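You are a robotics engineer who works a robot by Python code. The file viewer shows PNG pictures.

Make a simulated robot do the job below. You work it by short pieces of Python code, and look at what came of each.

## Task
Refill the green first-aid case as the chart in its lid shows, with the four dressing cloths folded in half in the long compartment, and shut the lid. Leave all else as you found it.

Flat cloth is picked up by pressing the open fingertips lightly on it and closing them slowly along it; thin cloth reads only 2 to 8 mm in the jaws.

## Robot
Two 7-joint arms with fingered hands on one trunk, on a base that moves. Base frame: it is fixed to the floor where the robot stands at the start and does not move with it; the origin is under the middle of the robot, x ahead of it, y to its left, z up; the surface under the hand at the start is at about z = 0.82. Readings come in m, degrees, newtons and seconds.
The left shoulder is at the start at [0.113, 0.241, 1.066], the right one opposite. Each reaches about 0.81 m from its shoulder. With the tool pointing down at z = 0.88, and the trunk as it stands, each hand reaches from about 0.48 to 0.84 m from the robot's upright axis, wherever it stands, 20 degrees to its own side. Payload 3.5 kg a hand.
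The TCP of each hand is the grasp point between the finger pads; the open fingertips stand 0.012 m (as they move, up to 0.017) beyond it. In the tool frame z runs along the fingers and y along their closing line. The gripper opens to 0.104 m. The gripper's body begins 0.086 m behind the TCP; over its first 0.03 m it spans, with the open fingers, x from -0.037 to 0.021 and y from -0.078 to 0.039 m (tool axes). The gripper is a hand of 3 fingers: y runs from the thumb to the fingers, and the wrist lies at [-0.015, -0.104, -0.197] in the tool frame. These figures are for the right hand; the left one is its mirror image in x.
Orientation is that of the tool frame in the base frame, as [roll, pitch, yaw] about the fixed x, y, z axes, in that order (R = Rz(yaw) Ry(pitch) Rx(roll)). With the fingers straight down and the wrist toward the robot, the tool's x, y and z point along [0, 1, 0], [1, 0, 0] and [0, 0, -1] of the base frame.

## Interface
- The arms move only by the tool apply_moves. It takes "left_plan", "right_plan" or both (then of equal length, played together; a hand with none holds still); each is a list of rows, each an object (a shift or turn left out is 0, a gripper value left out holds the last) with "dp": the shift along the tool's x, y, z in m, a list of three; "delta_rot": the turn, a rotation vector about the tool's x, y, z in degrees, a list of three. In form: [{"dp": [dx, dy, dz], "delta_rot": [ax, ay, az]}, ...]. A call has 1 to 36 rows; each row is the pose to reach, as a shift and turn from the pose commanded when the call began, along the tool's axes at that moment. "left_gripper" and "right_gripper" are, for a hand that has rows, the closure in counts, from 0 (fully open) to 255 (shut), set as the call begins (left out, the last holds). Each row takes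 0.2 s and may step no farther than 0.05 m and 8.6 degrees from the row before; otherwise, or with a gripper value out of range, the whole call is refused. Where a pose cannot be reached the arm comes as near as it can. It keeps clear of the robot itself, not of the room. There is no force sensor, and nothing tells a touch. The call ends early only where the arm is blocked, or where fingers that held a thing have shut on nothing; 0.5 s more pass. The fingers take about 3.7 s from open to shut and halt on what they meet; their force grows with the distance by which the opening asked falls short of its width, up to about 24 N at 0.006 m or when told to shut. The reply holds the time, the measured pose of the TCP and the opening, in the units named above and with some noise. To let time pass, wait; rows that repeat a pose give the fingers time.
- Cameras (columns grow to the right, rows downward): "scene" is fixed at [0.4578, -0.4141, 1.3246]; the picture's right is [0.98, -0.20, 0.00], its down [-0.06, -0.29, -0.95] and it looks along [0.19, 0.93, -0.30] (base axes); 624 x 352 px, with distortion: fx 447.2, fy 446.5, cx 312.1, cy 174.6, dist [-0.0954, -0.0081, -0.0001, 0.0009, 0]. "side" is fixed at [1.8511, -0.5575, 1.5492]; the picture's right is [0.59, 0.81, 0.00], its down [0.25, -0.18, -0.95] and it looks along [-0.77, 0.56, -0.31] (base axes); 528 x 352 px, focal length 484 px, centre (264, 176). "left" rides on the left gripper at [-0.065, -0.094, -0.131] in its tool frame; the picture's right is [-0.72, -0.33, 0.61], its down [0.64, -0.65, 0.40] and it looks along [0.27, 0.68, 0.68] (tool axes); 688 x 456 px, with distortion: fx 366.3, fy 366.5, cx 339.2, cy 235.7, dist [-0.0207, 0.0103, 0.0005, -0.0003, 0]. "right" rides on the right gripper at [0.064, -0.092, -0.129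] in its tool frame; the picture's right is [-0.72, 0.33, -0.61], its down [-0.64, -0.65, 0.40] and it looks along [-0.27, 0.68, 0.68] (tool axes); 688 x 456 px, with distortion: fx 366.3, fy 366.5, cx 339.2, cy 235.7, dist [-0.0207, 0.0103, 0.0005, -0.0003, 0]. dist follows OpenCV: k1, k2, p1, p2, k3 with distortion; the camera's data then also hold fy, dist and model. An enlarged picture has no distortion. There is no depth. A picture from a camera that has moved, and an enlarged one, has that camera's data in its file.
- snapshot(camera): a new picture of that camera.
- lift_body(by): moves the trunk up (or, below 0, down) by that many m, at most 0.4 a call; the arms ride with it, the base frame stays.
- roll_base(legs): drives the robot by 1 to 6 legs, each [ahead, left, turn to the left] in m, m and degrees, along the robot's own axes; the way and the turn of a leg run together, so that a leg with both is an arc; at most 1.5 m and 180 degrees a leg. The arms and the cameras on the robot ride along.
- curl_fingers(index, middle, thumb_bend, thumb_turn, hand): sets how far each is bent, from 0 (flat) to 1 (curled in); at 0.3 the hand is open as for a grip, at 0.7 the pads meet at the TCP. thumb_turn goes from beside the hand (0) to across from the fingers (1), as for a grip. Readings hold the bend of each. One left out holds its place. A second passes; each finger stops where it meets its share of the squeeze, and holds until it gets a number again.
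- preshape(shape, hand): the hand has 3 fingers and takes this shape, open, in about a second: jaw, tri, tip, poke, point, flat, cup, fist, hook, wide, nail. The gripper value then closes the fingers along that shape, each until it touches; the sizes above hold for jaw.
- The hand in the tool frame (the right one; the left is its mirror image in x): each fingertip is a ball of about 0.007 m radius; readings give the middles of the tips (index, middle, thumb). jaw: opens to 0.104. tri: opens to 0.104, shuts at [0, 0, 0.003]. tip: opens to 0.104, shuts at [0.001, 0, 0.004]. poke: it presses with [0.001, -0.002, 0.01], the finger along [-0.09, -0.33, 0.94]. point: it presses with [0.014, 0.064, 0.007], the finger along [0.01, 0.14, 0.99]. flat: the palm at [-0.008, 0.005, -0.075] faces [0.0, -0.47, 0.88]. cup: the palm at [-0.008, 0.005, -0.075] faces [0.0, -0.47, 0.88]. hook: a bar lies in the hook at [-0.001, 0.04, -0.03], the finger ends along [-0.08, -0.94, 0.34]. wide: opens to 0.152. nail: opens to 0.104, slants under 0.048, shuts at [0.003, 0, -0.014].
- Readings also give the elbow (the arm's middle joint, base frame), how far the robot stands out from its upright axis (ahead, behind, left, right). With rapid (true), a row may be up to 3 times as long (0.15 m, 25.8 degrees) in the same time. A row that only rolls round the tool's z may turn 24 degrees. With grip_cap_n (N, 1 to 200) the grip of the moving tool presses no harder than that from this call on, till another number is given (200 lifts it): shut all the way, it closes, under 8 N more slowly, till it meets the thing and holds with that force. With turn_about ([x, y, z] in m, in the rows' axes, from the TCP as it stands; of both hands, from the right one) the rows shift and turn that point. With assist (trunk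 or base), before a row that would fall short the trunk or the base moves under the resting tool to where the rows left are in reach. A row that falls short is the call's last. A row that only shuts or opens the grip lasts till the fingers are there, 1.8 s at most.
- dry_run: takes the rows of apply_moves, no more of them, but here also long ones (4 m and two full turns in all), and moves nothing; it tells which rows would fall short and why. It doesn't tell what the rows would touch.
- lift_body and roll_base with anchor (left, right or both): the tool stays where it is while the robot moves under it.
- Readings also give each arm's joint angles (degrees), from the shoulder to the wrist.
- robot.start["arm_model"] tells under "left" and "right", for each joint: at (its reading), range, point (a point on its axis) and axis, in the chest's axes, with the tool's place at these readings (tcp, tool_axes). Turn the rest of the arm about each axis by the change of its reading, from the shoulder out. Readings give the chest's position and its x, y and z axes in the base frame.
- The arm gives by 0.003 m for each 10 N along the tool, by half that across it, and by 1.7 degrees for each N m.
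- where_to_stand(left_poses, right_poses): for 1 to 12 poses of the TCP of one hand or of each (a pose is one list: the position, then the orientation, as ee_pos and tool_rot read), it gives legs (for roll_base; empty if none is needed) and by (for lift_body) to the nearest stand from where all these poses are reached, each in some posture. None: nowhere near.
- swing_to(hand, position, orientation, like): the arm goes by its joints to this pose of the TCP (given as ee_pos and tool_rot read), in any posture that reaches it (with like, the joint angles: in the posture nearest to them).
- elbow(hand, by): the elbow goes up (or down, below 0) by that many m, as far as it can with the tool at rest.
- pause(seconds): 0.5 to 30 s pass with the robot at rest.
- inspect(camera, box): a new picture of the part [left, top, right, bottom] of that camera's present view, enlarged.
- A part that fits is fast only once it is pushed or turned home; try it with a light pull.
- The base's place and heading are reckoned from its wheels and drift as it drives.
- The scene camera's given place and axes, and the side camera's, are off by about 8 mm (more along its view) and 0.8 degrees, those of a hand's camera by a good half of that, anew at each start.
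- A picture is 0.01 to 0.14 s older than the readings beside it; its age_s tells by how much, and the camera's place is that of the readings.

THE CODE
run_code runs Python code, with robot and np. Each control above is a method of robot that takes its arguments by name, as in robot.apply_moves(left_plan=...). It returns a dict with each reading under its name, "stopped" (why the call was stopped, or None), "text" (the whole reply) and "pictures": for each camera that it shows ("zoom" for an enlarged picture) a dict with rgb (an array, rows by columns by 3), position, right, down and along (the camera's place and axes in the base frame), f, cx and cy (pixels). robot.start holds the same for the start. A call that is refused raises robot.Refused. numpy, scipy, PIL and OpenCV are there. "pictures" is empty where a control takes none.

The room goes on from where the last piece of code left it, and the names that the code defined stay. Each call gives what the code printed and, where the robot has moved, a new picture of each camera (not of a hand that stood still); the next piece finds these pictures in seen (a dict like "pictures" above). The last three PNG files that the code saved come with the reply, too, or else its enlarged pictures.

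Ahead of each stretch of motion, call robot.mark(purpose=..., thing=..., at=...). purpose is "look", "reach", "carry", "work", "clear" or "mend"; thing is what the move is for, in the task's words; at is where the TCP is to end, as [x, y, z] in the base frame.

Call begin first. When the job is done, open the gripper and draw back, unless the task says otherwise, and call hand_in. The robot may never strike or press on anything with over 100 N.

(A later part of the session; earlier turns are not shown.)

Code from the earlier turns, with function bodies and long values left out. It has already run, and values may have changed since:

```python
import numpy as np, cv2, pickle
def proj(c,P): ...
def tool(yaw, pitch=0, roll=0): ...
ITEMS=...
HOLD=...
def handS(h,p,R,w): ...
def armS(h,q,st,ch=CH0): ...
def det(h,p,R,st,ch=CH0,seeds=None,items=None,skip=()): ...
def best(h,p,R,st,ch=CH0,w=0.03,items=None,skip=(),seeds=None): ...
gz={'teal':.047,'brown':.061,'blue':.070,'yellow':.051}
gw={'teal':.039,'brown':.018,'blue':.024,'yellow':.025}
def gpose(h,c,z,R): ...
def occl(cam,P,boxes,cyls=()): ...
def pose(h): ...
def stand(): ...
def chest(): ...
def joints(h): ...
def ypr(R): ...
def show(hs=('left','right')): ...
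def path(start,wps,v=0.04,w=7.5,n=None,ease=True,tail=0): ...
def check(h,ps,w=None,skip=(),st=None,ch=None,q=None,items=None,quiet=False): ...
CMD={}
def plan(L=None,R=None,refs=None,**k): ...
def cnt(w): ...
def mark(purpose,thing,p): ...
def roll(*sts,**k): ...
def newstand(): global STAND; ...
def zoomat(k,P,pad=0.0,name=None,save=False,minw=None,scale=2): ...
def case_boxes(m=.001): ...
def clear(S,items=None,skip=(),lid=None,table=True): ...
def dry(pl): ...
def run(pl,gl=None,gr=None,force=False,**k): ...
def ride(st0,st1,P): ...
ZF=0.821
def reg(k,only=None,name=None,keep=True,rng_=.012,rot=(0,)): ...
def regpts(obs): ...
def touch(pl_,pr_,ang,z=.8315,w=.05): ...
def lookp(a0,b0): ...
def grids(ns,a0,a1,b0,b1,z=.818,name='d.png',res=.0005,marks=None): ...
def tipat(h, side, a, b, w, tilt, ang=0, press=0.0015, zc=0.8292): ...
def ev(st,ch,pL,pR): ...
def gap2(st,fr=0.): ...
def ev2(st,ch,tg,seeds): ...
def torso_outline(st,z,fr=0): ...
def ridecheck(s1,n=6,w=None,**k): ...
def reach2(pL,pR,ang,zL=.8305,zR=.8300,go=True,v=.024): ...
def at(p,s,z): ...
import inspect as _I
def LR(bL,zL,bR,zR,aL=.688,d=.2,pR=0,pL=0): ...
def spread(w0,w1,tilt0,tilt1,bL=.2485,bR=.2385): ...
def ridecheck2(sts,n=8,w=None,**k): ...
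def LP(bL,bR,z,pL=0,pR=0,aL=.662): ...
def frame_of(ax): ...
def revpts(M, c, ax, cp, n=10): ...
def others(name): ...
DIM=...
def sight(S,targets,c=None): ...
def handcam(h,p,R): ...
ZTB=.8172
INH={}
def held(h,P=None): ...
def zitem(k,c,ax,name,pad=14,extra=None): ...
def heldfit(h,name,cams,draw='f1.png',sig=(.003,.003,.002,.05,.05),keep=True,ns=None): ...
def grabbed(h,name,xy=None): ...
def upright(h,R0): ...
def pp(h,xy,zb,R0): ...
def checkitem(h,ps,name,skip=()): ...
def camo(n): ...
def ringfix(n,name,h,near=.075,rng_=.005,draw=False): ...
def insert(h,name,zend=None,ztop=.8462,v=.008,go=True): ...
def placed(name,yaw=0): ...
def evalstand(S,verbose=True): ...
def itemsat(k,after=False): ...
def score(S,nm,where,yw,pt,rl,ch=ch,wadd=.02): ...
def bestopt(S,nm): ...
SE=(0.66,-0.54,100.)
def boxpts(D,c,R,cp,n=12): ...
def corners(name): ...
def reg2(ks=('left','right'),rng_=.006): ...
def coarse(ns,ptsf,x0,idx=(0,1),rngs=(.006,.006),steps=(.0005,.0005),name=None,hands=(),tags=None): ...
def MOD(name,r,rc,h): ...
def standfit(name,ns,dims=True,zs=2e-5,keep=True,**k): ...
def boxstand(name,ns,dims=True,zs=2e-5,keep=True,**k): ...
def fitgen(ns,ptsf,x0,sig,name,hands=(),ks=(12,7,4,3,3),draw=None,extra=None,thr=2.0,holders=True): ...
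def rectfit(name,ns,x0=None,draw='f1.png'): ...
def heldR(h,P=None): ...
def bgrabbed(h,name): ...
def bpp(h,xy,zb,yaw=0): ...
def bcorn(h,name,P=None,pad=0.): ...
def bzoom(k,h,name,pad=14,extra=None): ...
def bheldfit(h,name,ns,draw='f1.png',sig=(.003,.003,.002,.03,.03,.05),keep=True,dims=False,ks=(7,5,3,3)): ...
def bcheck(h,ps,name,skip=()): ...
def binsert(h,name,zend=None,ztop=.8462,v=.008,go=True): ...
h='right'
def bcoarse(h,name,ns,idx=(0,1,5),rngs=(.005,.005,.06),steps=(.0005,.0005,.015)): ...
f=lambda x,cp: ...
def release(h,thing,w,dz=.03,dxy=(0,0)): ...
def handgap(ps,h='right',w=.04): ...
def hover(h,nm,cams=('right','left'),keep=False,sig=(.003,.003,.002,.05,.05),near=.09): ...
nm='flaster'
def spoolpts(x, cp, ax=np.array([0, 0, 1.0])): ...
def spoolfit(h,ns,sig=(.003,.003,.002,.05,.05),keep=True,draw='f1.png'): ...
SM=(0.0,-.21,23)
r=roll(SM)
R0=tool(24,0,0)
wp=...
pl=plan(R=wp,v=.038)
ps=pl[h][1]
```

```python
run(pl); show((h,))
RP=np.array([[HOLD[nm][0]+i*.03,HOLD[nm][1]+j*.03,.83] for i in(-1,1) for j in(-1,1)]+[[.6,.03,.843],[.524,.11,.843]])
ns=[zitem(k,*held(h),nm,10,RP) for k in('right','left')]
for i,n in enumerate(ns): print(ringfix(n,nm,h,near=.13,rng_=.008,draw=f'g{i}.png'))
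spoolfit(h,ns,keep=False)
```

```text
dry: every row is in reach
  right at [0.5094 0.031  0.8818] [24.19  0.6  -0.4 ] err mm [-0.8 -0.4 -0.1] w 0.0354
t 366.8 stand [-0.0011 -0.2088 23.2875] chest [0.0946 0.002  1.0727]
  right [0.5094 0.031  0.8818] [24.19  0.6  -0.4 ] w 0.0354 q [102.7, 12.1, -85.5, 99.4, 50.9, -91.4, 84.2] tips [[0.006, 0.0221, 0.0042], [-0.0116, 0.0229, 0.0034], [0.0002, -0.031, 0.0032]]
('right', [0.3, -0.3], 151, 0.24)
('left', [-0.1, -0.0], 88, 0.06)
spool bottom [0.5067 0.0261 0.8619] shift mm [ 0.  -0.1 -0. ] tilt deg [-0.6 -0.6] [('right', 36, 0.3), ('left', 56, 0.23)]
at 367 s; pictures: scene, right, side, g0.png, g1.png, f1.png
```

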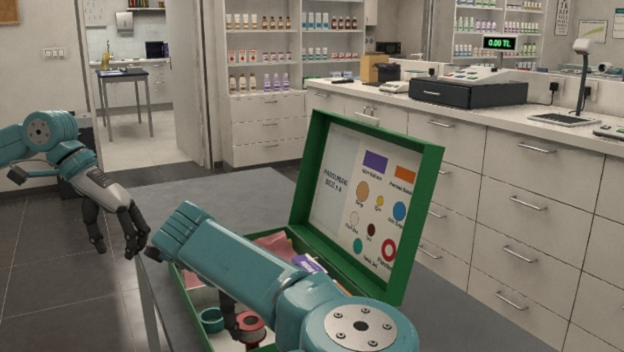

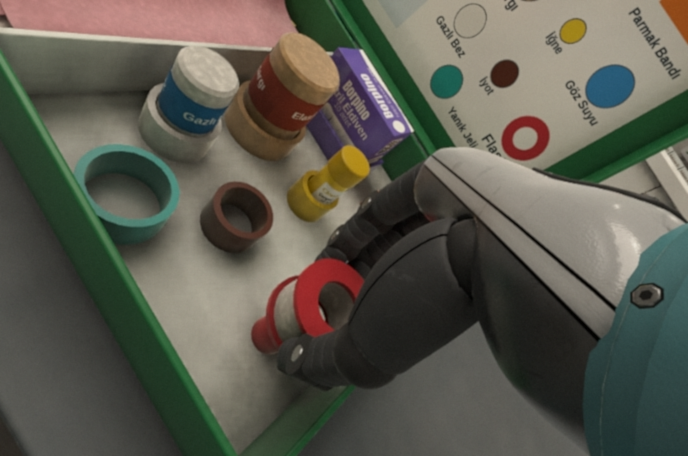

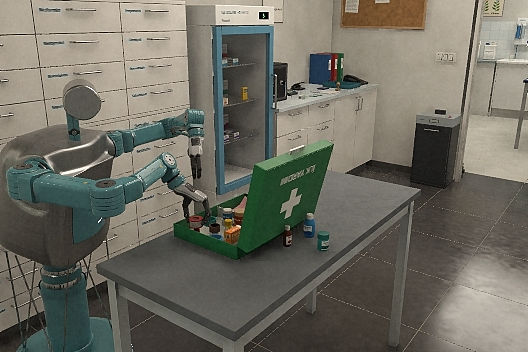

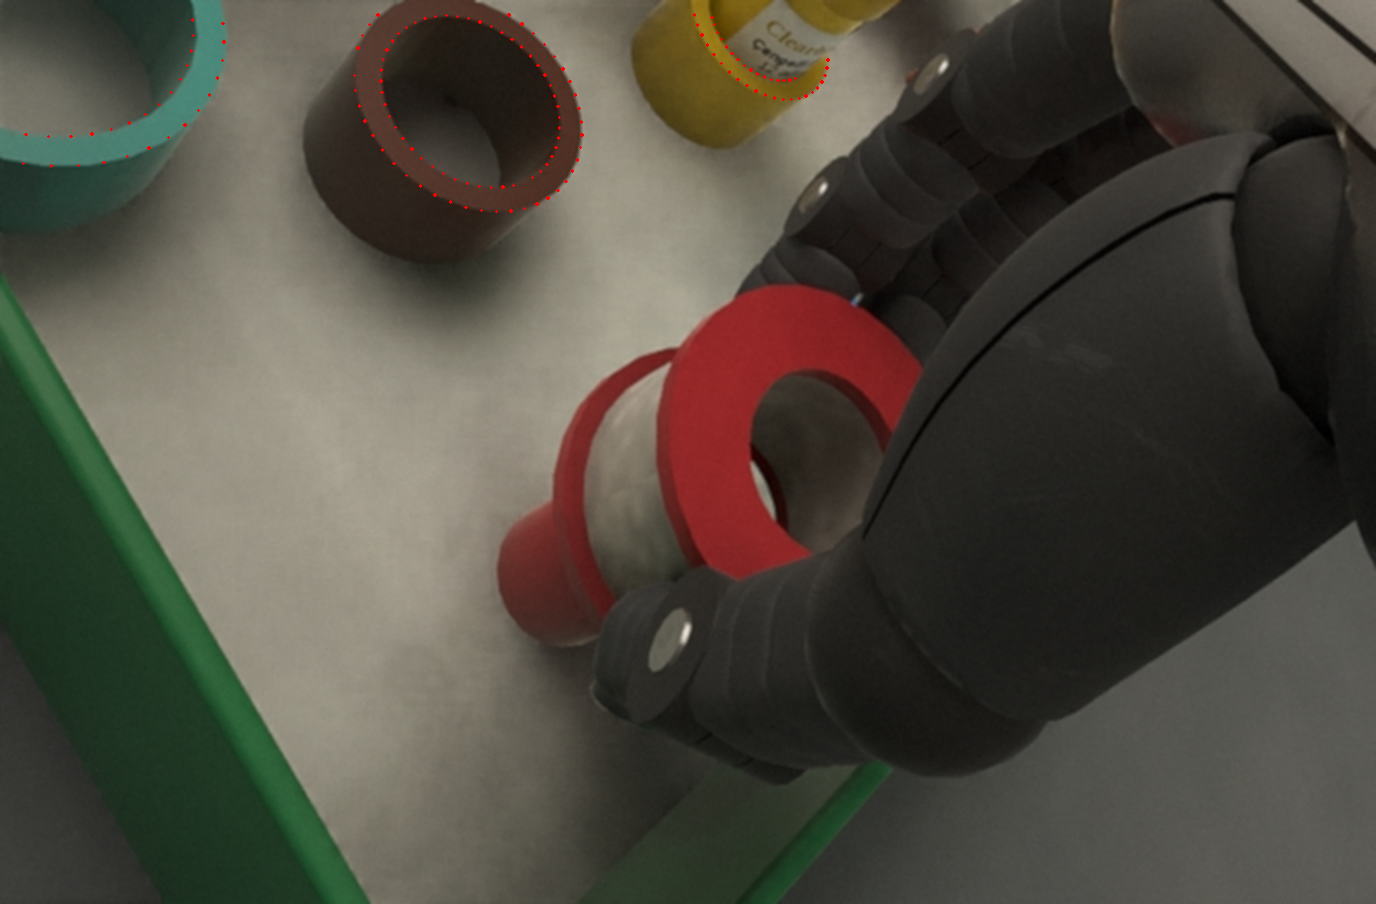

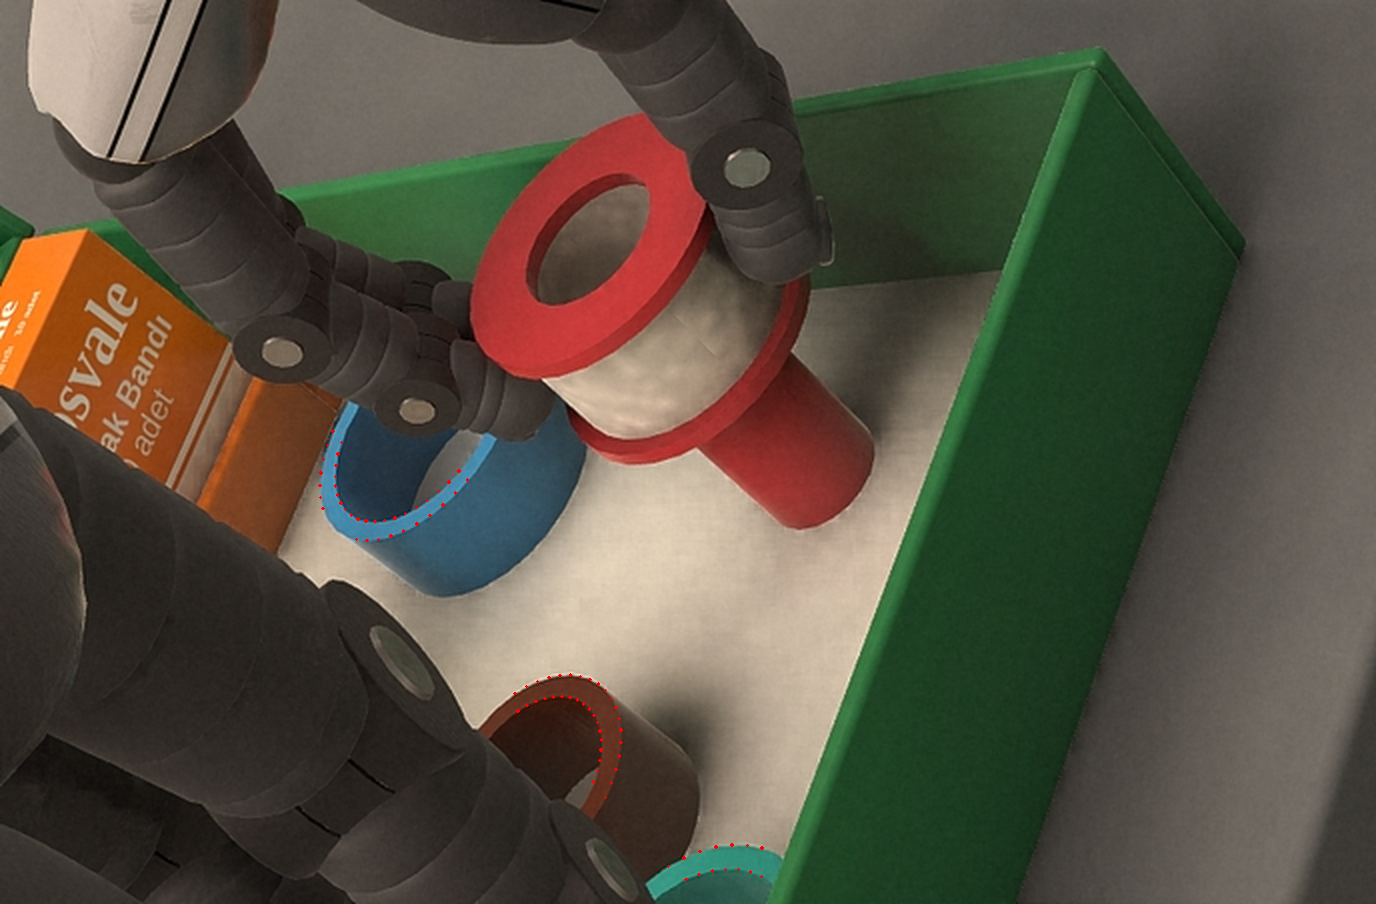

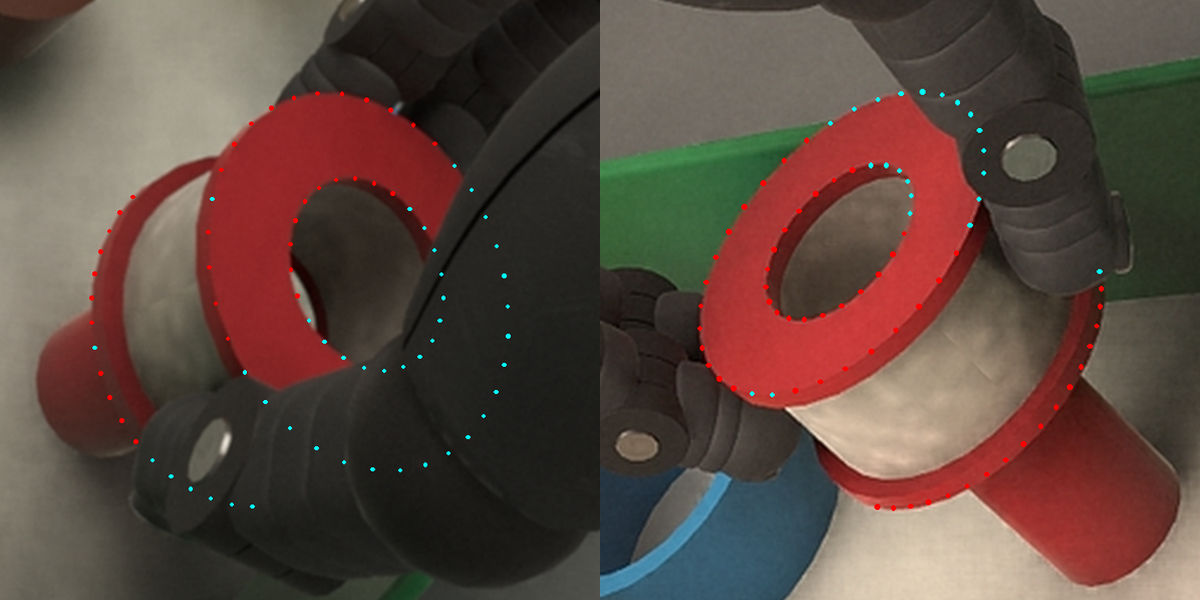

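```python
spoolfit(h,ns,keep=True,draw=None)
insert(h,nm,zend=ZF+.0004,ztop=.855,v=.009); show((h,))
ns=[zitem(k,*held(h),nm,10,RP) for k in('right','left')]
for i,n in enumerate(ns): print(ringfix(n,nm,h,near=.13))
spoolfit(h,ns,keep=False)
```

```text
spool bottom [0.5067 0.0261 0.8619] shift mm [ 0.  -0.1 -0. ] tilt deg [-0.6 -0.6] [('right', 36, 0.3), ('left', 56, 0.23)]
  right: n=8 ikerr=0.0000 margin=(24, 0) hand=(0.0119, 'table', 7) arm=(0.1316, 'case', 7) self=(0.035, 0) qend=[101.  12. -90.  98.  49. -87.  86.]
  dry: every row is in reach
  right at [0.5102 0.0315 0.8414] [24.19  0.2  -0.7 ] err mm [-0.3 -0.4  0.2] w 0.0357
bottom [0.5075 0.0264 0.8216]
t 368.7 stand [-0.0011 -0.2088 23.2875] chest [0.0946 0.002  1.0727]
  right [0.5102 0.0315 0.8414] [24.19  0.2  -0.7 ] w 0.0357 q [98.6, 11.9, -88.2, 98.4, 46.7, -88.9, 85.2] tips [[0.006, 0.0221, 0.0042], [-0.0116, 0.0229, 0.0034], [0.0002, -0.031, 0.0032]]
('right', [0.7, -0.3], 166, 0.31)
('left', [-0.0, -0.1], 92, 0.11)
spool bottom [0.508  0.0263 0.8217] shift mm [ 0.5 -0.   0.1] tilt deg [-0.2 -0.1] [('right', 36, 0.34), ('left', 53, 0.37)]
at 369 s; pictures: scene, right, side, f1.png
```

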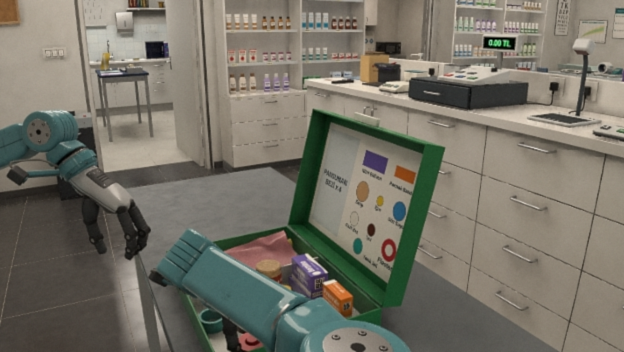

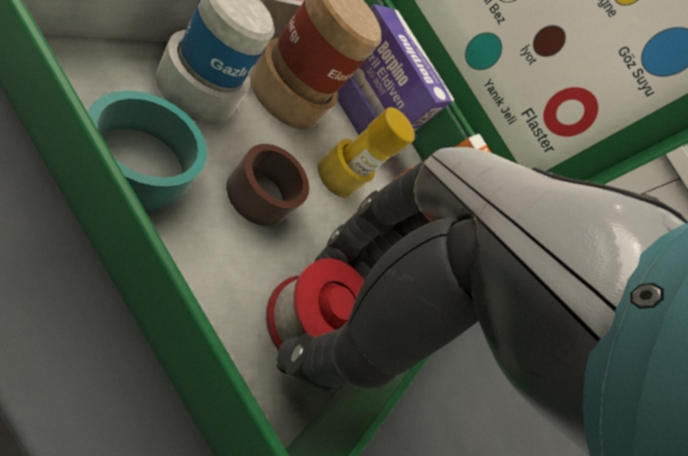

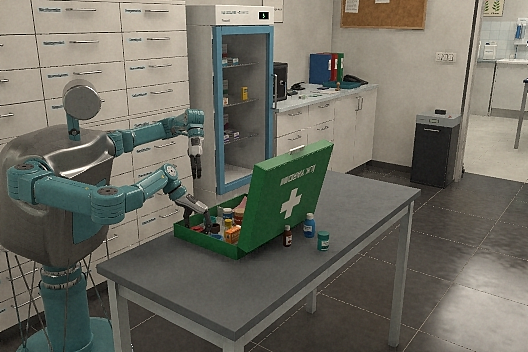

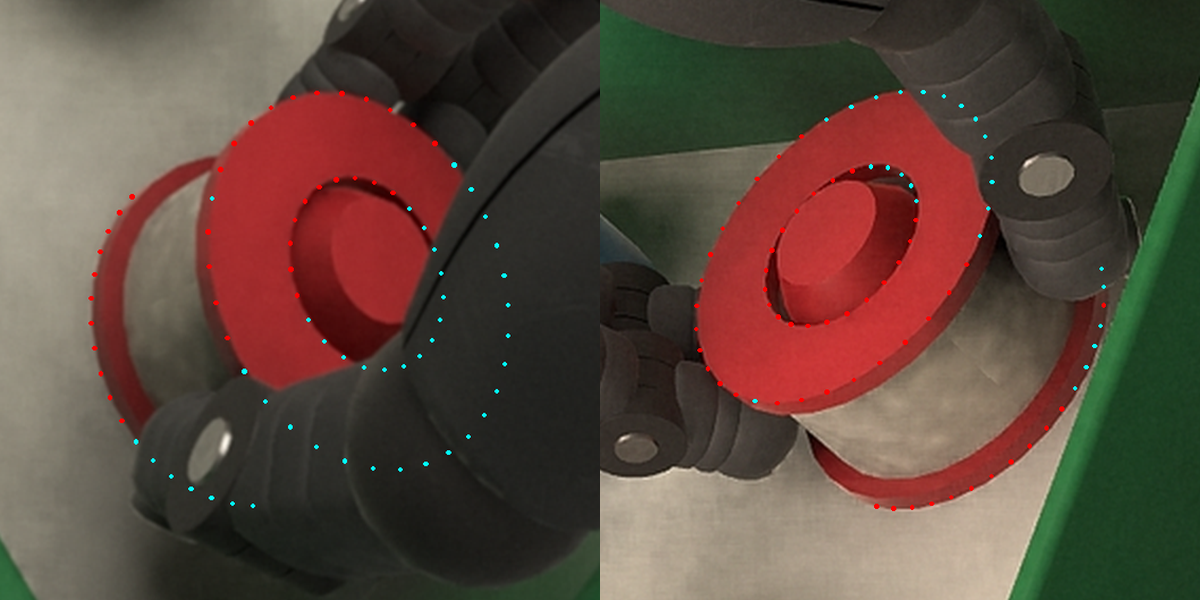

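```python
placed(nm); INH.pop(h); print(SE); ch=chest()
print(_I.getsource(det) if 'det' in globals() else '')
def ev(S,nm,where,yw,pt,rl,z=None,w=None,off=(0,0),seeds=None):
    I=itemsat(nm); z=gz[nm] if z is None else z; xy,zz=(ITEMS[nm][1],ZTB+z) if where==0 else (HOLD[nm],ZF+z)
    R=tool(yw,pt,rl); p=gpose('right',np.array(xy)+off,zz,R); w=gw[nm]+(.018 if where==0 else .01) if w is None else w
    c=clear(handS('right',p,R,w),I,(nm,)); s,q,d=best('right',p,R,S,ch,seeds=seeds,skip=(nm,),items=I)
    return c,s,round(d,3),None if q is None else np.degrees(q).round(0).astype(int).tolist()
for yw,pt,rl in((90,0,10),(90,0,20),(90,10,20),(80,0,20),(100,0,20),(90,15,10)):
    print('teal',yw,pt,rl,ev(SE,'teal',0,yw,pt,rl),ev(SE,'teal',1,90,pt,rl))
```

```text
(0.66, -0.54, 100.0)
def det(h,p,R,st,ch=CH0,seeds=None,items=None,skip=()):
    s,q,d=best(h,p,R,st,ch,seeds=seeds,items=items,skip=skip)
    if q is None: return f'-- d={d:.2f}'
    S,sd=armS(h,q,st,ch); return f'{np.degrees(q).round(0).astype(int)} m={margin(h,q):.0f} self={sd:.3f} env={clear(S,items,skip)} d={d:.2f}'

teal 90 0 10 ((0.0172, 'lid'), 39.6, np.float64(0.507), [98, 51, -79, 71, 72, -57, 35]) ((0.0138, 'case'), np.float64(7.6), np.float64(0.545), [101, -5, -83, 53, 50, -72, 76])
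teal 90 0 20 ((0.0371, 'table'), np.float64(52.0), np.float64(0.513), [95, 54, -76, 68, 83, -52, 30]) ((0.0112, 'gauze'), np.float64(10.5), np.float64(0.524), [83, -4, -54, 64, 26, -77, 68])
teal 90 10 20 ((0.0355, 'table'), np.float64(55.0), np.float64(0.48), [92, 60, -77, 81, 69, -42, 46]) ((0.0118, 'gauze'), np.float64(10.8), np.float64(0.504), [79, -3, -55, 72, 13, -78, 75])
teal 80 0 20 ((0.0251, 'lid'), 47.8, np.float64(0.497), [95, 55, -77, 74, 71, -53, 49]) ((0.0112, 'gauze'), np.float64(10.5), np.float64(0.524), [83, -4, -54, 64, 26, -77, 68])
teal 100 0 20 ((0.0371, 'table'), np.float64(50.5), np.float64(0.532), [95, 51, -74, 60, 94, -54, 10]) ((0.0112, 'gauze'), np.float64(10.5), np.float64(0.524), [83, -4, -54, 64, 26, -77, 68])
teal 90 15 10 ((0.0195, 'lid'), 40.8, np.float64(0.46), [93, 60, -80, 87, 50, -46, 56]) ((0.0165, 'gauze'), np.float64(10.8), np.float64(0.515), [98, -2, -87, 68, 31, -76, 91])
at 369 s; pictures: none, as the robot has not moved
```

```python
import time; t0=time.time()
qs=[np.radians([95,54,-76,68,83,-52,30]),np.radians([90,10,-70,70,40,-70,70])]
OPT={'teal':dict(t=[(0,20),(10,20),(15,10)],p=[90],q=[60,75,90,105],z=.045),'brown':dict(t=[(0,50),(0,55),(10,55)],p=[90],q=[20,40,60],z=.04),'blue':dict(t=[(0,40),(0,45),(10,45),(15,45)],p=[90],q=[45,60,75],z=.07)}
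def sc(e): return round(float(min(e[0][0]*2000+4,e[1],(.585-e[2])*1000)),1)
for S in [SE,(.62,-.54,100),(.58,-.54,95),(.66,-.55,108),(.62,-.55,105),(.70,-.56,112),(.56,-.53,88)]:
    out=[]
    for n2,o in OPT.items():
        b=(-99,)
        for pt,rl in o['t']:
            s0=max((sc(ev(S,n2,0,y,pt,rl,o['z'],seeds=qs)),y) for y in o['p']); s1=max((sc(ev(S,n2,1,y,pt,rl,o['z'],seeds=qs)),y) for y in o['q'])
            b=max(b,(min(s0[0],s1[0]),pt,rl,s0,s1))
        out.append((n2,)+b)
    print(S,gap2(S),out)
print(time.time()-t0)
```

```text
(0.66, -0.54, 100.0) (np.float64(0.055), np.float64(0.087)) [('teal', 10.6, 15, 10, (41.1, 90), (10.6, 90)), ('brown', -2.0, 0, 50, (10.4, 90), (-2.0, 20)), ('blue', 17.2, 0, 40, (17.2, 90), (20.7, 75))]
(0.62, -0.54, 100) (np.float64(0.054), np.float64(0.064)) [('teal', 12.3, 10, 20, (56.3, 90), (12.3, 75)), ('brown', 3.5, 0, 50, (10.4, 90), (3.5, 20)), ('blue', -98.0, 15, 45, (12.0, 90), (-98.0, 75))]
(0.58, -0.54, 95) (np.float64(0.065), np.float64(0.045)) [('teal', 16.7, 15, 10, (41.1, 90), (16.7, 90)), ('brown', 10.0, 10, 55, (15.0, 90), (10.0, 40)), ('blue', -98.0, 15, 45, (12.0, 90), (-98.0, 75))]
(0.66, -0.55, 108) (np.float64(0.05), np.float64(0.095)) [('teal', 10.1, 15, 10, (41.1, 90), (10.1, 75)), ('brown', -1.1, 0, 55, (11.4, 90), (-1.1, 20)), ('blue', -98.0, 15, 45, (12.0, 90), (-98.0, 75))]
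(0.62, -0.55, 105) (np.float64(0.055), np.float64(0.073)) [('teal', 10.6, 15, 10, (41.1, 90), (10.6, 75)), ('brown', -2.4, 0, 50, (10.4, 90), (-2.4, 60)), ('blue', -98.0, 15, 45, (12.0, 90), (-98.0, 75))]
(0.7, -0.56, 112) (np.float64(0.054), np.float64(0.105)) [('teal', 13.6, 15, 10, (41.1, 90), (13.6, 75)), ('brown', 4.4, 0, 55, (11.4, 90), (4.4, 20)), ('blue', 4.6, 0, 40, (17.2, 90), (4.6, 45))]
(0.56, -0.53, 88) (np.float64(0.055), np.float64(0.027)) [('teal', 16.1, 15, 10, (41.1, 90), (16.1, 105)), ('brown', 10.0, 10, 55, (15.0, 90), (10.0, 40)), ('blue', 2.6, 15, 45, (12.0, 90), (2.6, 45))]
4.449188709259033
at 369 s; pictures: none, as the robot has not moved
```

```python
for S in [(.58,-.54,95),(.60,-.54,92),(.62,-.535,90)]:
    print(S,gap2(S))
    for n2,pt,rl,z,ys in(('blue',0,40,.07,(0,20,40,60,75,85)),('blue',10,45,.07,(0,20,40,60,75)),('brown',10,55,.04,(0,20,40,55,70)),('brown',0,52,.04,(0,20,40,55,70))):
        print(' ',n2,pt,rl,'pick',ev(S,n2,0,90,pt,rl,z))
        for y in ys: print('      place',y,ev(S,n2,1,y,pt,rl,z))
```

```text
(0.58, -0.54, 95) (np.float64(0.065), np.float64(0.045))
  blue 0 40 pick ((0.0066, 'lid'), -99, np.float64(0.597), None)
      place 0 ((0.0242, 'orange'), -98, np.float64(0.432), None)
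      place 20 ((0.0191, 'orange'), -98, np.float64(0.375), None)
      place 40 ((0.0174, 'orange'), np.float64(7.4), np.float64(0.33), [100, 25, -91, 123, 34, -108, 159])
      place 60 ((0.0197, 'orange'), np.float64(16.6), np.float64(0.309), [89, 36, -79, 127, 28, -90, 134])
      place 75 ((0.0232, 'orange'), np.float64(17.8), np.float64(0.315), [95, 45, -85, 126, 35, -69, 123])
      place 85 ((0.023, 'case'), np.float64(21.0), np.float64(0.328), [87, 47, -76, 123, 42, -60, 106])
  blue 10 45 pick ((0.0102, 'lid'), np.float64(37.4), np.float64(0.566), [89, 36, -61, 39, 107, -41, 7])
      place 0 ((0.0276, 'orange'), -98, np.float64(0.462), None)
      place 20 ((0.0222, 'orange'), -98, np.float64(0.395), None)
      place 40 ((0.0192, 'orange'), -27.8, np.float64(0.337), [46, 0, -47, 121, -36, -112, 100])
      place 60 ((0.0194, 'orange'), np.float64(14.3), np.float64(0.3), [87, 32, -84, 130, 14, -100, 142])
      place 75 ((0.0214, 'case'), np.float64(13.0), np.float64(0.294), [83, 42, -79, 131, 16, -79, 129])
  brown 10 55 pick ((0.0055, 'lid'), 45.8, np.float64(0.472), [75, 60, -68, 83, 108, -20, 29])
      place 0 ((0.0148, 'teal'), -98, np.float64(0.558), None)
      place 20 ((0.0168, 'yellow'), np.float64(-3.1), np.float64(0.488), [59, -14, -56, 78, -41, -109, 136])
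      place 40 ((0.003, 'yellow'), np.float64(11.7), np.float64(0.429), [70, 6, -73, 97, -13, -103, 143])
      place 55 ((-0.0075, 'yellow'), np.float64(25.8), np.float64(0.399), [78, 18, -81, 105, -2, -89, 146])
      place 70 ((-0.0044, 'yellow'), 24.8, np.float64(0.387), [75, 27, -77, 108, 2, -70, 136])
  brown 0 52 pick ((0.0034, 'lid'), np.float64(48.7), np.float64(0.502), [78, 55, -65, 73, 115, -37, 17])
      place 0 ((0.0175, 'teal'), -98, np.float64(0.521), None)
      place 20 ((0.0097, 'yellow'), np.float64(2.6), np.float64(0.459), [83, 1, -82, 88, 7, -112, 161])
      place 40 ((-0.0053, 'yellow'), np.float64(18.8), np.float64(0.412), [81, 14, -81, 102, 7, -96, 150])
      place 55 ((-0.0073, 'yellow'), 23.0, np.float64(0.394), [80, 23, -78, 106, 10, -80, 140])
      place 70 ((-0.0004, 'yellow'), 13.4, np.float64(0.396), [79, 30, -75, 106, 18, -61, 126])
(0.6, -0.54, 92) (np.float64(0.065), np.float64(0.054))
  blue 0 40 pick ((0.0066, 'lid'), -99, np.float64(0.603), None)
      place 0 ((0.0242, 'orange'), -98, np.float64(0.46), None)
      place 20 ((0.0191, 'orange'), -98, np.float64(0.402), None)
      place 40 ((0.0174, 'orange'), np.float64(8.2), np.float64(0.356), [99, 17, -91, 116, 34, -107, 157])
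      place 60 ((0.0197, 'orange'), np.float64(22.1), np.float64(0.333), [90, 28, -80, 122, 28, -91, 133])
      place 75 ((0.0232, 'orange'), np.float64(22.8), np.float64(0.336), [89, 35, -78, 121, 34, -73, 118])
      place 85 ((0.023, 'case'), 21.7, np.float64(0.347), [88, 39, -77, 118, 41, -62, 106])
  blue 10 45 pick ((0.0102, 'lid'), np.float64(32.1), np.float64(0.572), [91, 28, -61, 34, 104, -41, 7])
      place 0 ((0.0276, 'orange'), -98, np.float64(0.49), None)
      place 20 ((0.0222, 'orange'), -98, np.float64(0.423), None)
      place 40 ((0.0192, 'orange'), np.float64(1.5), np.float64(0.364), [105, 10, -101, 114, 33, -113, 170])
      place 60 ((0.0194, 'orange'), np.float64(15.6), np.float64(0.324), [87, 24, -84, 124, 13, -99, 140])
      place 75 ((0.0214, 'case'), np.float64(18.1), np.float64(0.316), [84, 34, -80, 126, 16, -80, 128])
  brown 10 55 pick ((0.0055, 'lid'), 45.8, np.float64(0.476), [77, 53, -70, 82, 98, -20, 37])
      place 0 ((0.0148, 'teal'), -99, np.float64(0.586), None)
      place 20 ((0.0168, 'yellow'), np.float64(-7.2), np.float64(0.516), [65, -20, -62, 67, -34, -108, 143])
      place 40 ((0.003, 'yellow'), np.float64(10.6), np.float64(0.456), [72, -1, -75, 89, -13, -101, 144])
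      place 55 ((-0.0075, 'yellow'), np.float64(21.3), np.float64(0.424), [79, 10, -82, 98, -2, -87, 145])
      place 70 ((-0.0044, 'yellow'), 25.6, np.float64(0.411), [76, 19, -78, 102, 2, -69, 135])
  brown 0 52 pick ((0.0034, 'lid'), np.float64(48.7), np.float64(0.506), [80, 48, -65, 71, 109, -37, 21])
      place 0 ((0.0175, 'teal'), -98, np.float64(0.549), None)
      place 20 ((0.0097, 'yellow'), np.float64(5.8), np.float64(0.486), [81, -8, -79, 78, 2, -109, 157])
      place 40 ((-0.0053, 'yellow'), np.float64(18.4), np.float64(0.437), [82, 6, -82, 94, 7, -94, 150])
      place 55 ((-0.0073, 'yellow'), 24.6, np.float64(0.418), [81, 15, -79, 100, 10, -78, 139])
      place 70 ((-0.0004, 'yellow'), 14.0, np.float64(0.418), [80, 21, -76, 100, 18, -61, 125])
(0.62, -0.535, 90) (np.float64(0.061), np.float64(0.06))
  blue 0 40 pick ((0.0066, 'lid'), -99, np.float64(0.602), None)
      place 0 ((0.0242, 'orange'), -98, np.float64(0.481), None)
      place 20 ((0.0191, 'orange'), -98, np.float64(0.422), None)
      place 40 ((0.0174, 'orange'), np.float64(5.9), np.float64(0.375), [95, 10, -87, 112, 30, -109, 153])
      place 60 ((0.0197, 'orange'), np.float64(23.4), np.float64(0.349), [90, 21, -81, 118, 27, -92, 134])
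      place 75 ((0.0232, 'orange'), np.float64(26.0), np.float64(0.349), [89, 28, -79, 118, 33, -75, 119])
      place 85 ((0.023, 'case'), 20.9, np.float64(0.359), [89, 32, -77, 116, 40, -64, 107])
  blue 10 45 pick ((0.0102, 'lid'), np.float64(33.1), np.float64(0.571), [91, 24, -62, 35, 101, -39, 11])
      place 0 ((0.0276, 'orange'), -98, np.float64(0.511), None)
      place 20 ((0.0222, 'orange'), -98, np.float64(0.444), None)
      place 40 ((0.0192, 'orange'), np.float64(1.4), np.float64(0.383), [105, 3, -101, 109, 34, -112, 171])
      place 60 ((0.0194, 'orange'), np.float64(15.0), np.float64(0.342), [88, 18, -85, 120, 13, -100, 141])
      place 75 ((0.0214, 'case'), np.float64(21.5), np.float64(0.33), [85, 27, -81, 122, 16, -81, 128])
  brown 10 55 pick ((0.0055, 'lid'), 45.8, np.float64(0.475), [79, 49, -72, 82, 89, -20, 46])
      place 0 ((0.0148, 'teal'), -99, np.float64(0.606), None)
      place 20 ((0.0168, 'yellow'), -98, np.float64(0.536), None)
      place 40 ((0.003, 'yellow'), np.float64(5.1), np.float64(0.475), [73, -8, -77, 82, -12, -99, 145])
      place 55 ((-0.0075, 'yellow'), np.float64(16.0), np.float64(0.442), [79, 4, -83, 93, -2, -87, 145])
      place 70 ((-0.0044, 'yellow'), np.float64(22.9), np.float64(0.426), [77, 12, -79, 98, 1, -69, 135])
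  brown 0 52 pick ((0.0034, 'lid'), np.float64(46.2), np.float64(0.504), [81, 43, -66, 72, 104, -36, 26])
      place 0 ((0.0175, 'teal'), -98, np.float64(0.57), None)
      place 20 ((0.0097, 'yellow'), np.float64(-0.1), np.float64(0.506), [82, -14, -81, 71, 3, -107, 158])
      place 40 ((-0.0053, 'yellow'), np.float64(12.8), np.float64(0.456), [83, 0, -83, 89, 7, -93, 150])
      place 55 ((-0.0073, 'yellow'), np.float64(20.2), np.float64(0.435), [81, 8, -80, 95, 9, -78, 139])
      place 70 ((-0.0004, 'yellow'), 13.7, np.float64(0.432), [80, 15, -77, 96, 17, -61, 126])
at 369 s; pictures: none, as the robot has not moved
```

```python
t0=time.time(); qs=[np.radians([80,53,-70,82,98,-20,37]),np.radians([72,3,-75,92,-13,-101,144])]
res=[]
I=itemsat('brown')
for z in(.036,.040,.044):
  for pt in(-5,0,5,10,15,20):
    for rl in(45,50,55,60):
        c0=max((clear(handS('right',gpose('right',np.array(ITEMS['brown'][1])+[.002,0],ZTB+z,tool(y,pt,rl)),tool(y,pt,rl),.044),I,('brown',))[0],y) for y in(85,90,95,100,105))
        if c0[0]<.003: continue
        for y in(15,20,25,30,35,40,45,70,75,80,85,90):
            R=tool(y,pt,rl); p=gpose('right',HOLD['brown'],ZF+z,R); c1=clear(handS('right',p,R,.037),I,('brown',))
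            if c1[0]<.004: continue
            for S in[(.58,-.54,95),(.56,-.535,90),(.6,-.54,100),(.62,-.535,92)]:
                s,q,d=best('right',p,R,S,ch,seeds=qs[1:],skip=('brown',),items=I)
                res.append((round(min(s,c1[0]*2000,c0[0]*2000+4),1),z,pt,rl,c0,y,c1,S,s))
res.sort(key=lambda r:-r[0]); [print(r) for r in res[:25]]; print(time.time()-t0)
```

```text
(16.4, 0.044, 15, 50, (0.0062, 95), 85, (0.0088, 'yellow'), (0.58, -0.54, 95), 16.9)
(16.4, 0.044, 15, 50, (0.0062, 95), 85, (0.0088, 'yellow'), (0.56, -0.535, 90), 19.7)
(15.9, 0.044, 15, 50, (0.0062, 95), 85, (0.0088, 'yellow'), (0.62, -0.535, 92), 15.9)
(15.8, 0.044, 10, 50, (0.0061, 90), 80, (0.0079, 'yellow'), (0.58, -0.54, 95), 16.0)
(15.8, 0.044, 10, 50, (0.0061, 90), 80, (0.0079, 'yellow'), (0.56, -0.535, 90), 18.8)
(15.4, 0.036, 20, 45, (0.0062, 100), 90, (0.0077, 'yellow'), (0.58, -0.54, 95), 17.6)
(15.4, 0.036, 20, 45, (0.0062, 100), 90, (0.0077, 'yellow'), (0.56, -0.535, 90), 20.4)
(15.4, 0.036, 20, 45, (0.0062, 100), 90, (0.0077, 'yellow'), (0.62, -0.535, 92), 16.7)
(15.2, 0.044, 10, 50, (0.0061, 90), 80, (0.0079, 'yellow'), (0.62, -0.535, 92), 15.2)
(15.2, 0.044, 20, 50, (0.0056, 95), 90, (0.0094, 'yellow'), (0.58, -0.54, 95), 17.8)
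(15.2, 0.044, 20, 50, (0.0056, 95), 90, (0.0094, 'yellow'), (0.56, -0.535, 90), 20.5)
(15.2, 0.044, 20, 50, (0.0056, 95), 90, (0.0094, 'yellow'), (0.62, -0.535, 92), 16.7)
(15.0, 0.036, 15, 45, (0.006, 95), 90, (0.0106, 'yellow'), (0.56, -0.535, 90), 15.0)
(14.7, 0.044, 15, 50, (0.0062, 95), 90, (0.0117, 'yellow'), (0.56, -0.535, 90), 14.7)
(14.4, 0.036, 15, 45, (0.006, 95), 85, (0.0072, 'yellow'), (0.58, -0.54, 95), 16.9)
(14.4, 0.036, 15, 45, (0.006, 95), 85, (0.0072, 'yellow'), (0.56, -0.535, 90), 19.7)
(14.4, 0.036, 15, 45, (0.006, 95), 85, (0.0072, 'yellow'), (0.62, -0.535, 92), 16.0)
(14.4, 0.04, 15, 50, (0.0072, 95), 90, (0.0088, 'yellow'), (0.56, -0.535, 90), 14.4)
(14.4, 0.04, 20, 45, (0.0052, 100), 85, (0.009, 'yellow'), (0.58, -0.54, 95), 22.2)
(14.4, 0.04, 20, 45, (0.0052, 100), 85, (0.009, 'yellow'), (0.56, -0.535, 90), 25.1)
(14.4, 0.04, 20, 45, (0.0052, 100), 85, (0.009, 'yellow'), (0.6, -0.54, 100), 19.0)
(14.4, 0.04, 20, 45, (0.0052, 100), 85, (0.009, 'yellow'), (0.62, -0.535, 92), 21.6)
(14.4, 0.04, 20, 45, (0.0052, 100), 90, (0.0112, 'yellow'), (0.58, -0.54, 95), 17.6)
(14.4, 0.04, 20, 45, (0.0052, 100), 90, (0.0112, 'yellow'), (0.56, -0.535, 90), 20.4)
(14.4, 0.04, 20, 45, (0.0052, 100), 90, (0.0112, 'yellow'), (0.62, -0.535, 92), 16.7)
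7.569826126098633
at 369 s; pictures: none, as the robot has not moved
```

```python
SE=(.59,-.54,92.); gz.update(teal=.045,brown=.037,blue=.07)
PO={'teal':(90,15,10),'brown':(87,15,47),'blue':(72,10,45)}
RS={}
for n2,o in PO.items():
    R=tool(*o); p=gpose('right',HOLD[n2],.8505+gz[n2],R); s,q,d=best('right',p,R,SE,ch,skip=(n2,),items=itemsat(n2)); RS[n2]=np.vstack([handS('right',p,R,gw[n2]),armS('right',q,SE,ch)[0]]); print(n2,s)
def occS(o,P,S,m=.004):
    D=P-o; L=np.linalg.norm(D,axis=1); D/=L[:,None]; V=S[:,:3]-o; t=D@V.T; d=np.sqrt(np.maximum((V**2).sum(1)[None]-t**2,0)); return ((d<S[:,3]+m)&(t>0)&(t<L[:,None])).any(1)
S0=stand(); pl0=ride(S0,SE,pose('left')); print(pl0[0],ypr(pl0[1])); res=[]
for a in(.30,.33,.36,.39):
  for b in(-.16,-.12,-.08,-.04,0,.04):
    for z in(.94,.975):
      for yw in(20,30,40,50,60,70):
        p=np.array([a,b,z]); R=tool(yw); c=handcam('left',p,R); LS=handS('left',p,R,.039); v=[]; gp=9
        for n2 in PO:
            t=np.linspace(0,2*np.pi,12,endpoint=False); r_=DIM[n2][0]; P=np.vstack([np.c_[HOLD[n2][0]+r_*np.cos(t),HOLD[n2][1]+r_*np.sin(t),np.full(12,zz)] for zz in(.843,.852,.865)])
            uv=proj(c,P); ok=(uv[:,0]>15)&(uv[:,0]<673)&(uv[:,1]>15)&(uv[:,1]<441)&~occS(c['position'],P,LS[:-5])&~occS(c['position'],P,RS[n2],0)&occl(c,P,case_boxes(),[]); v.append(round(ok.mean(),2))
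            gp=min(gp,(np.linalg.norm(LS[:,None,:3]-RS[n2][None,:,:3],axis=2)-LS[:,None,3]-RS[n2][None,:,3]).min())
        if gp>.05: res.append((round(min(v)+.3*np.mean(v),2),v,round(gp,3),a,b,z,yw))
res.sort(key=lambda r:-r[0])
for r in res[:14]: print(r,det('left',np.array(r[3:6]),tool(r[6]),SE,ch,seeds=[joints('left')]))
```

```text
teal 11.0
brown 15.4
blue 16.1
[ 0.3325 -0.0784  0.9752] [30.  -0.   0.3]
(np.float64(1.2), [np.float64(0.92), np.float64(0.94), np.float64(0.92)], np.float64(0.105), 0.33, -0.16, 0.975, 60) -- d=0.23
(np.float64(1.2), [np.float64(0.92), np.float64(0.92), np.float64(0.92)], np.float64(0.071), 0.33, -0.12, 0.975, 60) [111  79 -71 137  92 -73  29] m=7 self=0.115 env=(0.2315, 'table') d=0.27
(np.float64(1.2), [np.float64(0.92), np.float64(0.92), np.float64(0.92)], np.float64(0.092), 0.36, -0.16, 0.975, 70) -- d=0.21
(np.float64(1.2), [np.float64(0.94), np.float64(0.92), np.float64(0.92)], np.float64(0.082), 0.39, -0.16, 0.975, 70) -- d=0.21
(np.float64(1.17), [np.float64(0.94), np.float64(0.94), np.float64(0.89)], np.float64(0.104), 0.33, -0.16, 0.975, 70) -- d=0.22
(np.float64(1.16), [np.float64(0.92), np.float64(0.89), np.float64(0.92)], np.float64(0.054), 0.36, -0.12, 0.975, 70) [116  71 -74 141  84 -79  51] m=3 self=0.110 env=(0.2315, 'table') d=0.25
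(np.float64(1.13), [np.float64(0.86), np.float64(0.94), np.float64(0.92)], np.float64(0.121), 0.3, -0.16, 0.975, 60) [112  90 -69 142  99 -73  23] m=2 self=0.120 env=(0.2315, 'table') d=0.24
(np.float64(1.12), [np.float64(0.86), np.float64(0.92), np.float64(0.86)], np.float64(0.069), 0.3, -0.08, 0.975, 60) [110  78 -72 127  92 -72  20] m=17 self=0.115 env=(0.2315, 'table') d=0.31
(np.float64(1.11), [np.float64(0.83), np.float64(0.94), np.float64(1.0)], np.float64(0.057), 0.3, 0, 0.975, 40) [107  63 -72 100 103 -73 -14] m=42 self=0.103 env=(0.2315, 'table') d=0.42
(np.float64(1.11), [np.float64(0.83), np.float64(0.94), np.float64(1.0)], np.float64(0.055), 0.33, 0.04, 0.975, 40) [107  54 -73  92 101 -72 -14] m=43 self=0.094 env=(0.2291, 'table') d=0.44
(np.float64(1.1), [np.float64(0.83), np.float64(0.94), np.float64(0.97)], np.float64(0.068), 0.3, -0.08, 0.975, 50) [108  77 -71 123  99 -71   6] m=21 self=0.115 env=(0.2315, 'table') d=0.33
(np.float64(1.1), [np.float64(0.83), np.float64(0.94), np.float64(0.97)], np.float64(0.076), 0.3, 0.04, 0.975, 40) [107  57 -73  90 103 -74 -19] m=41 self=0.097 env=(0.2301, 'table') d=0.45
(np.float64(1.1), [np.float64(0.89), np.float64(0.97), np.float64(0.83)], np.float64(0.107), 0.33, -0.16, 0.94, 60) -- d=0.22
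(np.float64(1.1), [np.float64(0.94), np.float64(0.92), np.float64(0.83)], np.float64(0.071), 0.33, -0.12, 0.975, 70) [113  77 -71 140  86 -78  43] m=4 self=0.114 env=(0.2315, 'table') d=0.25
at 369 s; pictures: none, as the robot has not moved
```

```python
PRr=ride(SE,S0,(np.array([.90,-.04,.955]),tool(90,15,10))); PRl=ride(SE,S0,(np.array([.30,-.06,.975]),tool(47)))
print(PRr[0],ypr(PRr[1]),PRl[0],ypr(PRl[1]))
p0,R0=CMD[h]; sh_=-R0[:,1]*.0035
ps=[(p0+sh_*.0,R0),(p0+sh_+[0,0,.002],R0)]+path((p0+sh_,R0),[(p0+sh_+[0,0,.045],R0)],n=2,ease=False)
for P in ps: check(h,[P],w=.059)
pl=plan(L=[PRl],R=[(p0+[.005,-.04,.09],tool(23,4,3)),PRr],refs={'right':ps[-1]},v=.04)
check(h,pl[h][1],w=.059); check('left',pl['left'][1])
WAY=[(.10,-.50,48),(.36,-.64,77),SE]
seq=[S0]+WAY
print([ (np.round(s,2).tolist(),gap2(tuple(s))) for a_,b_ in zip(seq,seq[1:]) for s in np.linspace(a_,b_,4)[1:]])
```

```text
[ 0.5773 -0.3162  0.955 ] [21.29 15.   10.  ] [0.3408 0.2356 0.975 ] [-21.71  -0.     0.  ]
  right: n=1 ikerr=0.0000 margin=(26, 0) hand=(-0.0003, 'flaster', 0) arm=(0.1316, 'case', 0) self=(0.036, 0) qend=[ 99.  12. -88.  98.  47. -89.  85.]
  right: n=1 ikerr=0.0000 margin=(26, 0) hand=(0.0032, 'flaster', 0) arm=(0.134, 'case', 0) self=(0.036, 0) qend=[ 99.  12. -88.  99.  47. -89.  85.]
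  right: n=1 ikerr=0.0000 margin=(24, 0) hand=(0.0079, 'flaster', 0) arm=(0.1543, 'case', 0) self=(0.035, 0) qend=[101.  12. -87.  99.  50. -91.  85.]
  right: n=1 ikerr=0.0000 margin=(23, 0) hand=(0.0239, 'case', 0) arm=(0.1761, 'case', 0) self=(0.035, 0) qend=[103.  12. -85.  99.  52. -92.  84.]
  right: n=12 ikerr=0.0000 margin=(3, 8) hand=(0.0282, 'case', 0) arm=(0.1912, 'case', 0) self=(0.039, 0) qend=[101.  94. -74. 139.  62. -58.  61.]
  left: n=12 ikerr=0.0000 margin=(26, 1) hand=(0.1172, 'case', 11) arm=(0.3113, 'case', 0) self=(0.11, 0) qend=[106.  74. -70. 118. 100. -71.   0.]
[([0.03, -0.31, 31.52], (np.float64(0.155), np.float64(0.144))), ([0.07, -0.4, 39.76], (np.float64(0.156), np.float64(0.135))), ([0.1, -0.5, 48.0], (np.float64(0.188), np.float64(0.151))), ([0.19, -0.55, 57.67], (np.float64(0.151), np.float64(0.118))), ([0.27, -0.59, 67.33], (np.float64(0.142), np.float64(0.108))), ([0.36, -0.64, 77.0], (np.float64(0.167), np.float64(0.123))), ([0.44, -0.61, 82.0], (np.float64(0.132), np.float64(0.08))), ([0.51, -0.57, 87.0], (np.float64(0.098), np.float64(0.055))), ([0.59, -0.54, 92.0], (np.float64(0.065), np.float64(0.049)))]
at 369 s; pictures: none, as the robot has not moved
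```

```python
PRr=ride(SE,S0,(np.array([.91,.025,.955]),tool(90,15,10)))
ps=[(p0+sh_*.5,R0)]+[(p0+sh_+[0,0,.002],R0)]+path((p0+sh_,R0),[(p0+sh_+[0,0,.045],R0)],n=2,ease=False)
pl=plan(L=[PRl],R=[(p0+[.012,-.04,.088],tool(23,4,3)),(np.array([.60,-.17,.95]),tool(22,11,8)),PRr],refs={'right':ps[-1]},v=.04)
check(h,pl[h][1],w=.059); check('left',pl['left'][1])
mark('clear','red tape spool',ps[-1][0])
run({h:(CMD[h],[CMD[h]]+ps[1:])},None,cnt(.059))
mark('reach','teal gel jar',np.r_[ITEMS['teal'][1],ZTB+.05])
run(pl); show(); ridecheck2(WAY)
```

```text
right: n=12 ikerr=0.0000 margin=(17, 8) hand=(0.0279, 'case', 0) arm=(0.1908, 'case', 0) self=(0.039, 0) qend=[100.  84. -75. 125.  62. -56.  56.]
  left: n=12 ikerr=0.0000 margin=(26, 1) hand=(0.1172, 'case', 11) arm=(0.3113, 'case', 0) self=(0.11, 0) qend=[106.  74. -70. 118. 100. -71.   0.]
  dry: every row is in reach
  right at [0.5069 0.03   0.886 ] [24.19 -0.2  -0.9 ] err mm [-0.4 -0.4 -0.2] w 0.0596
  dry: every row is in reach
  left at [0.3412 0.2355 0.9749] [-21.71   0.    -0.1 ] err mm [ 0.3 -0.2 -0.1] w 0.0391
  right at [ 0.6421 -0.3027  0.9554] [21.39 14.9  10.1 ] err mm [ 0.6 -0.8  0.4] w 0.0596
t 373.9 stand [-0.001  -0.2089 23.2875] chest [0.0948 0.002  1.0721]
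  left [0.3412 0.2355 0.9749] [-21.71   0.    -0.1 ] w 0.0391 q [107.0, 73.9, -70.9, 117.6, 100.4, -71.2, 0.4] tips [[-0.0058, 0.0269, 0.0033], [0.0108, 0.0271, 0.0036], [0.0001, -0.0281, 0.0026]]
  right [ 0.6421 -0.3027  0.9554] [21.39 14.9  10.1 ] w 0.0596 q [97.3, 84.2, -72.0, 124.4, 62.5, -56.6, 55.1] tips [[0.0056, 0.0356, 0.0037], [-0.0111, 0.0365, 0.0033], [-0.0001, -0.0374, 0.0029]]
left (0.1169, 'case') [ 0.3   -0.06   0.975]
right (0.0566, 'lid') [0.911 0.025 0.955]
gap 0.049
at 374 s; pictures: scene, right, left, side
```

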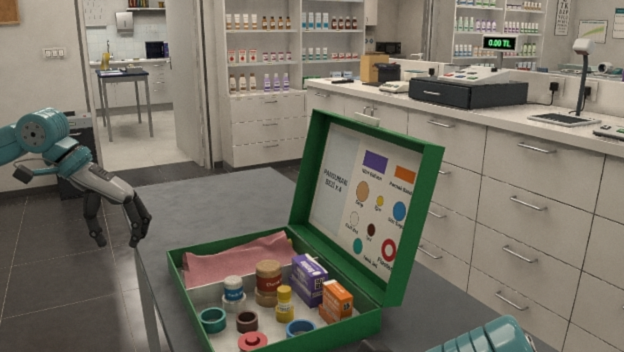

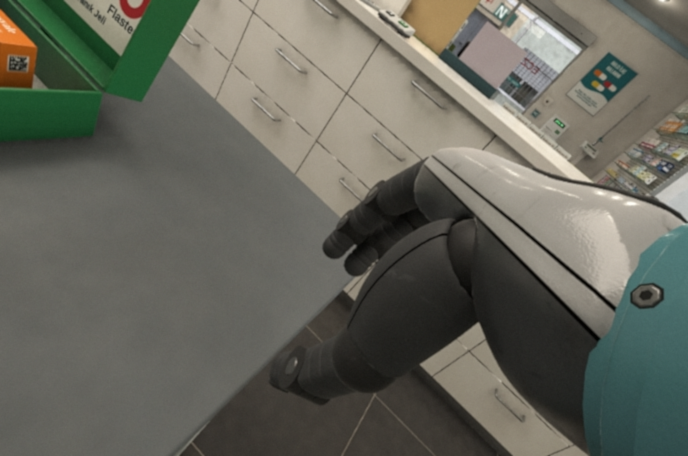

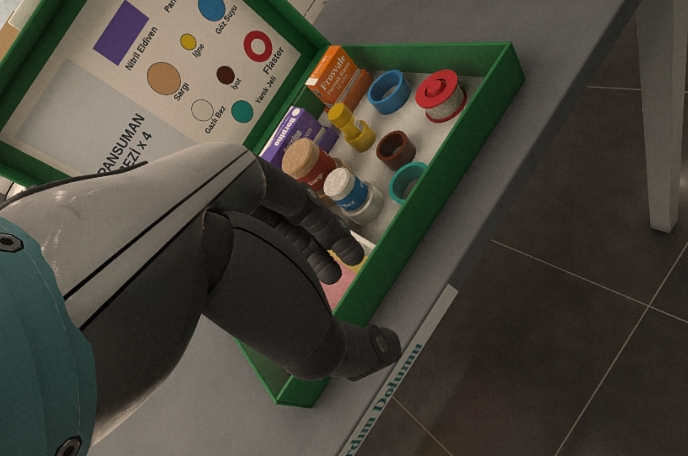

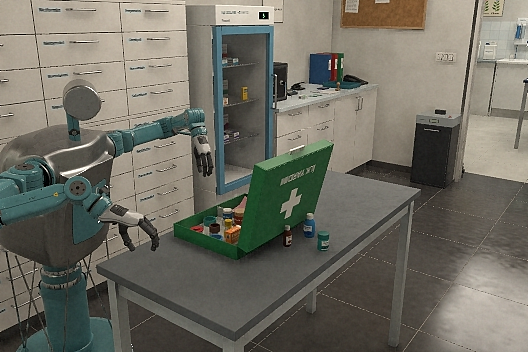

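```python
TABP=np.array([[.80,.12,1.13],[.82,.23,1.17],[.78,.12,1.17],[.84,.23,1.13]])
tS=zoomat('scene',TABP,6,'tabS',True); tD=zoomat('side',TABP,6,'tabD',True)
bD=zoomat('side',np.vstack([corners(k) for k in('teal','brown','blue')]),4,'botD',True)
lidS=zoomat('scene',np.array([[.7266,-.016,.867],[.7266,.368,.867],[.84,-.016,1.146],[.80,.368,1.17]]),6,'lidS'); lidD=zoomat('side',np.array([[.7266,-.016,.867],[.7266,.368,.867],[.84,-.016,1.146],[.80,.368,1.17]]),6,'lidD')
```

```text
at 374 s; pictures: tabS.png, tabD.png, botD.png
```

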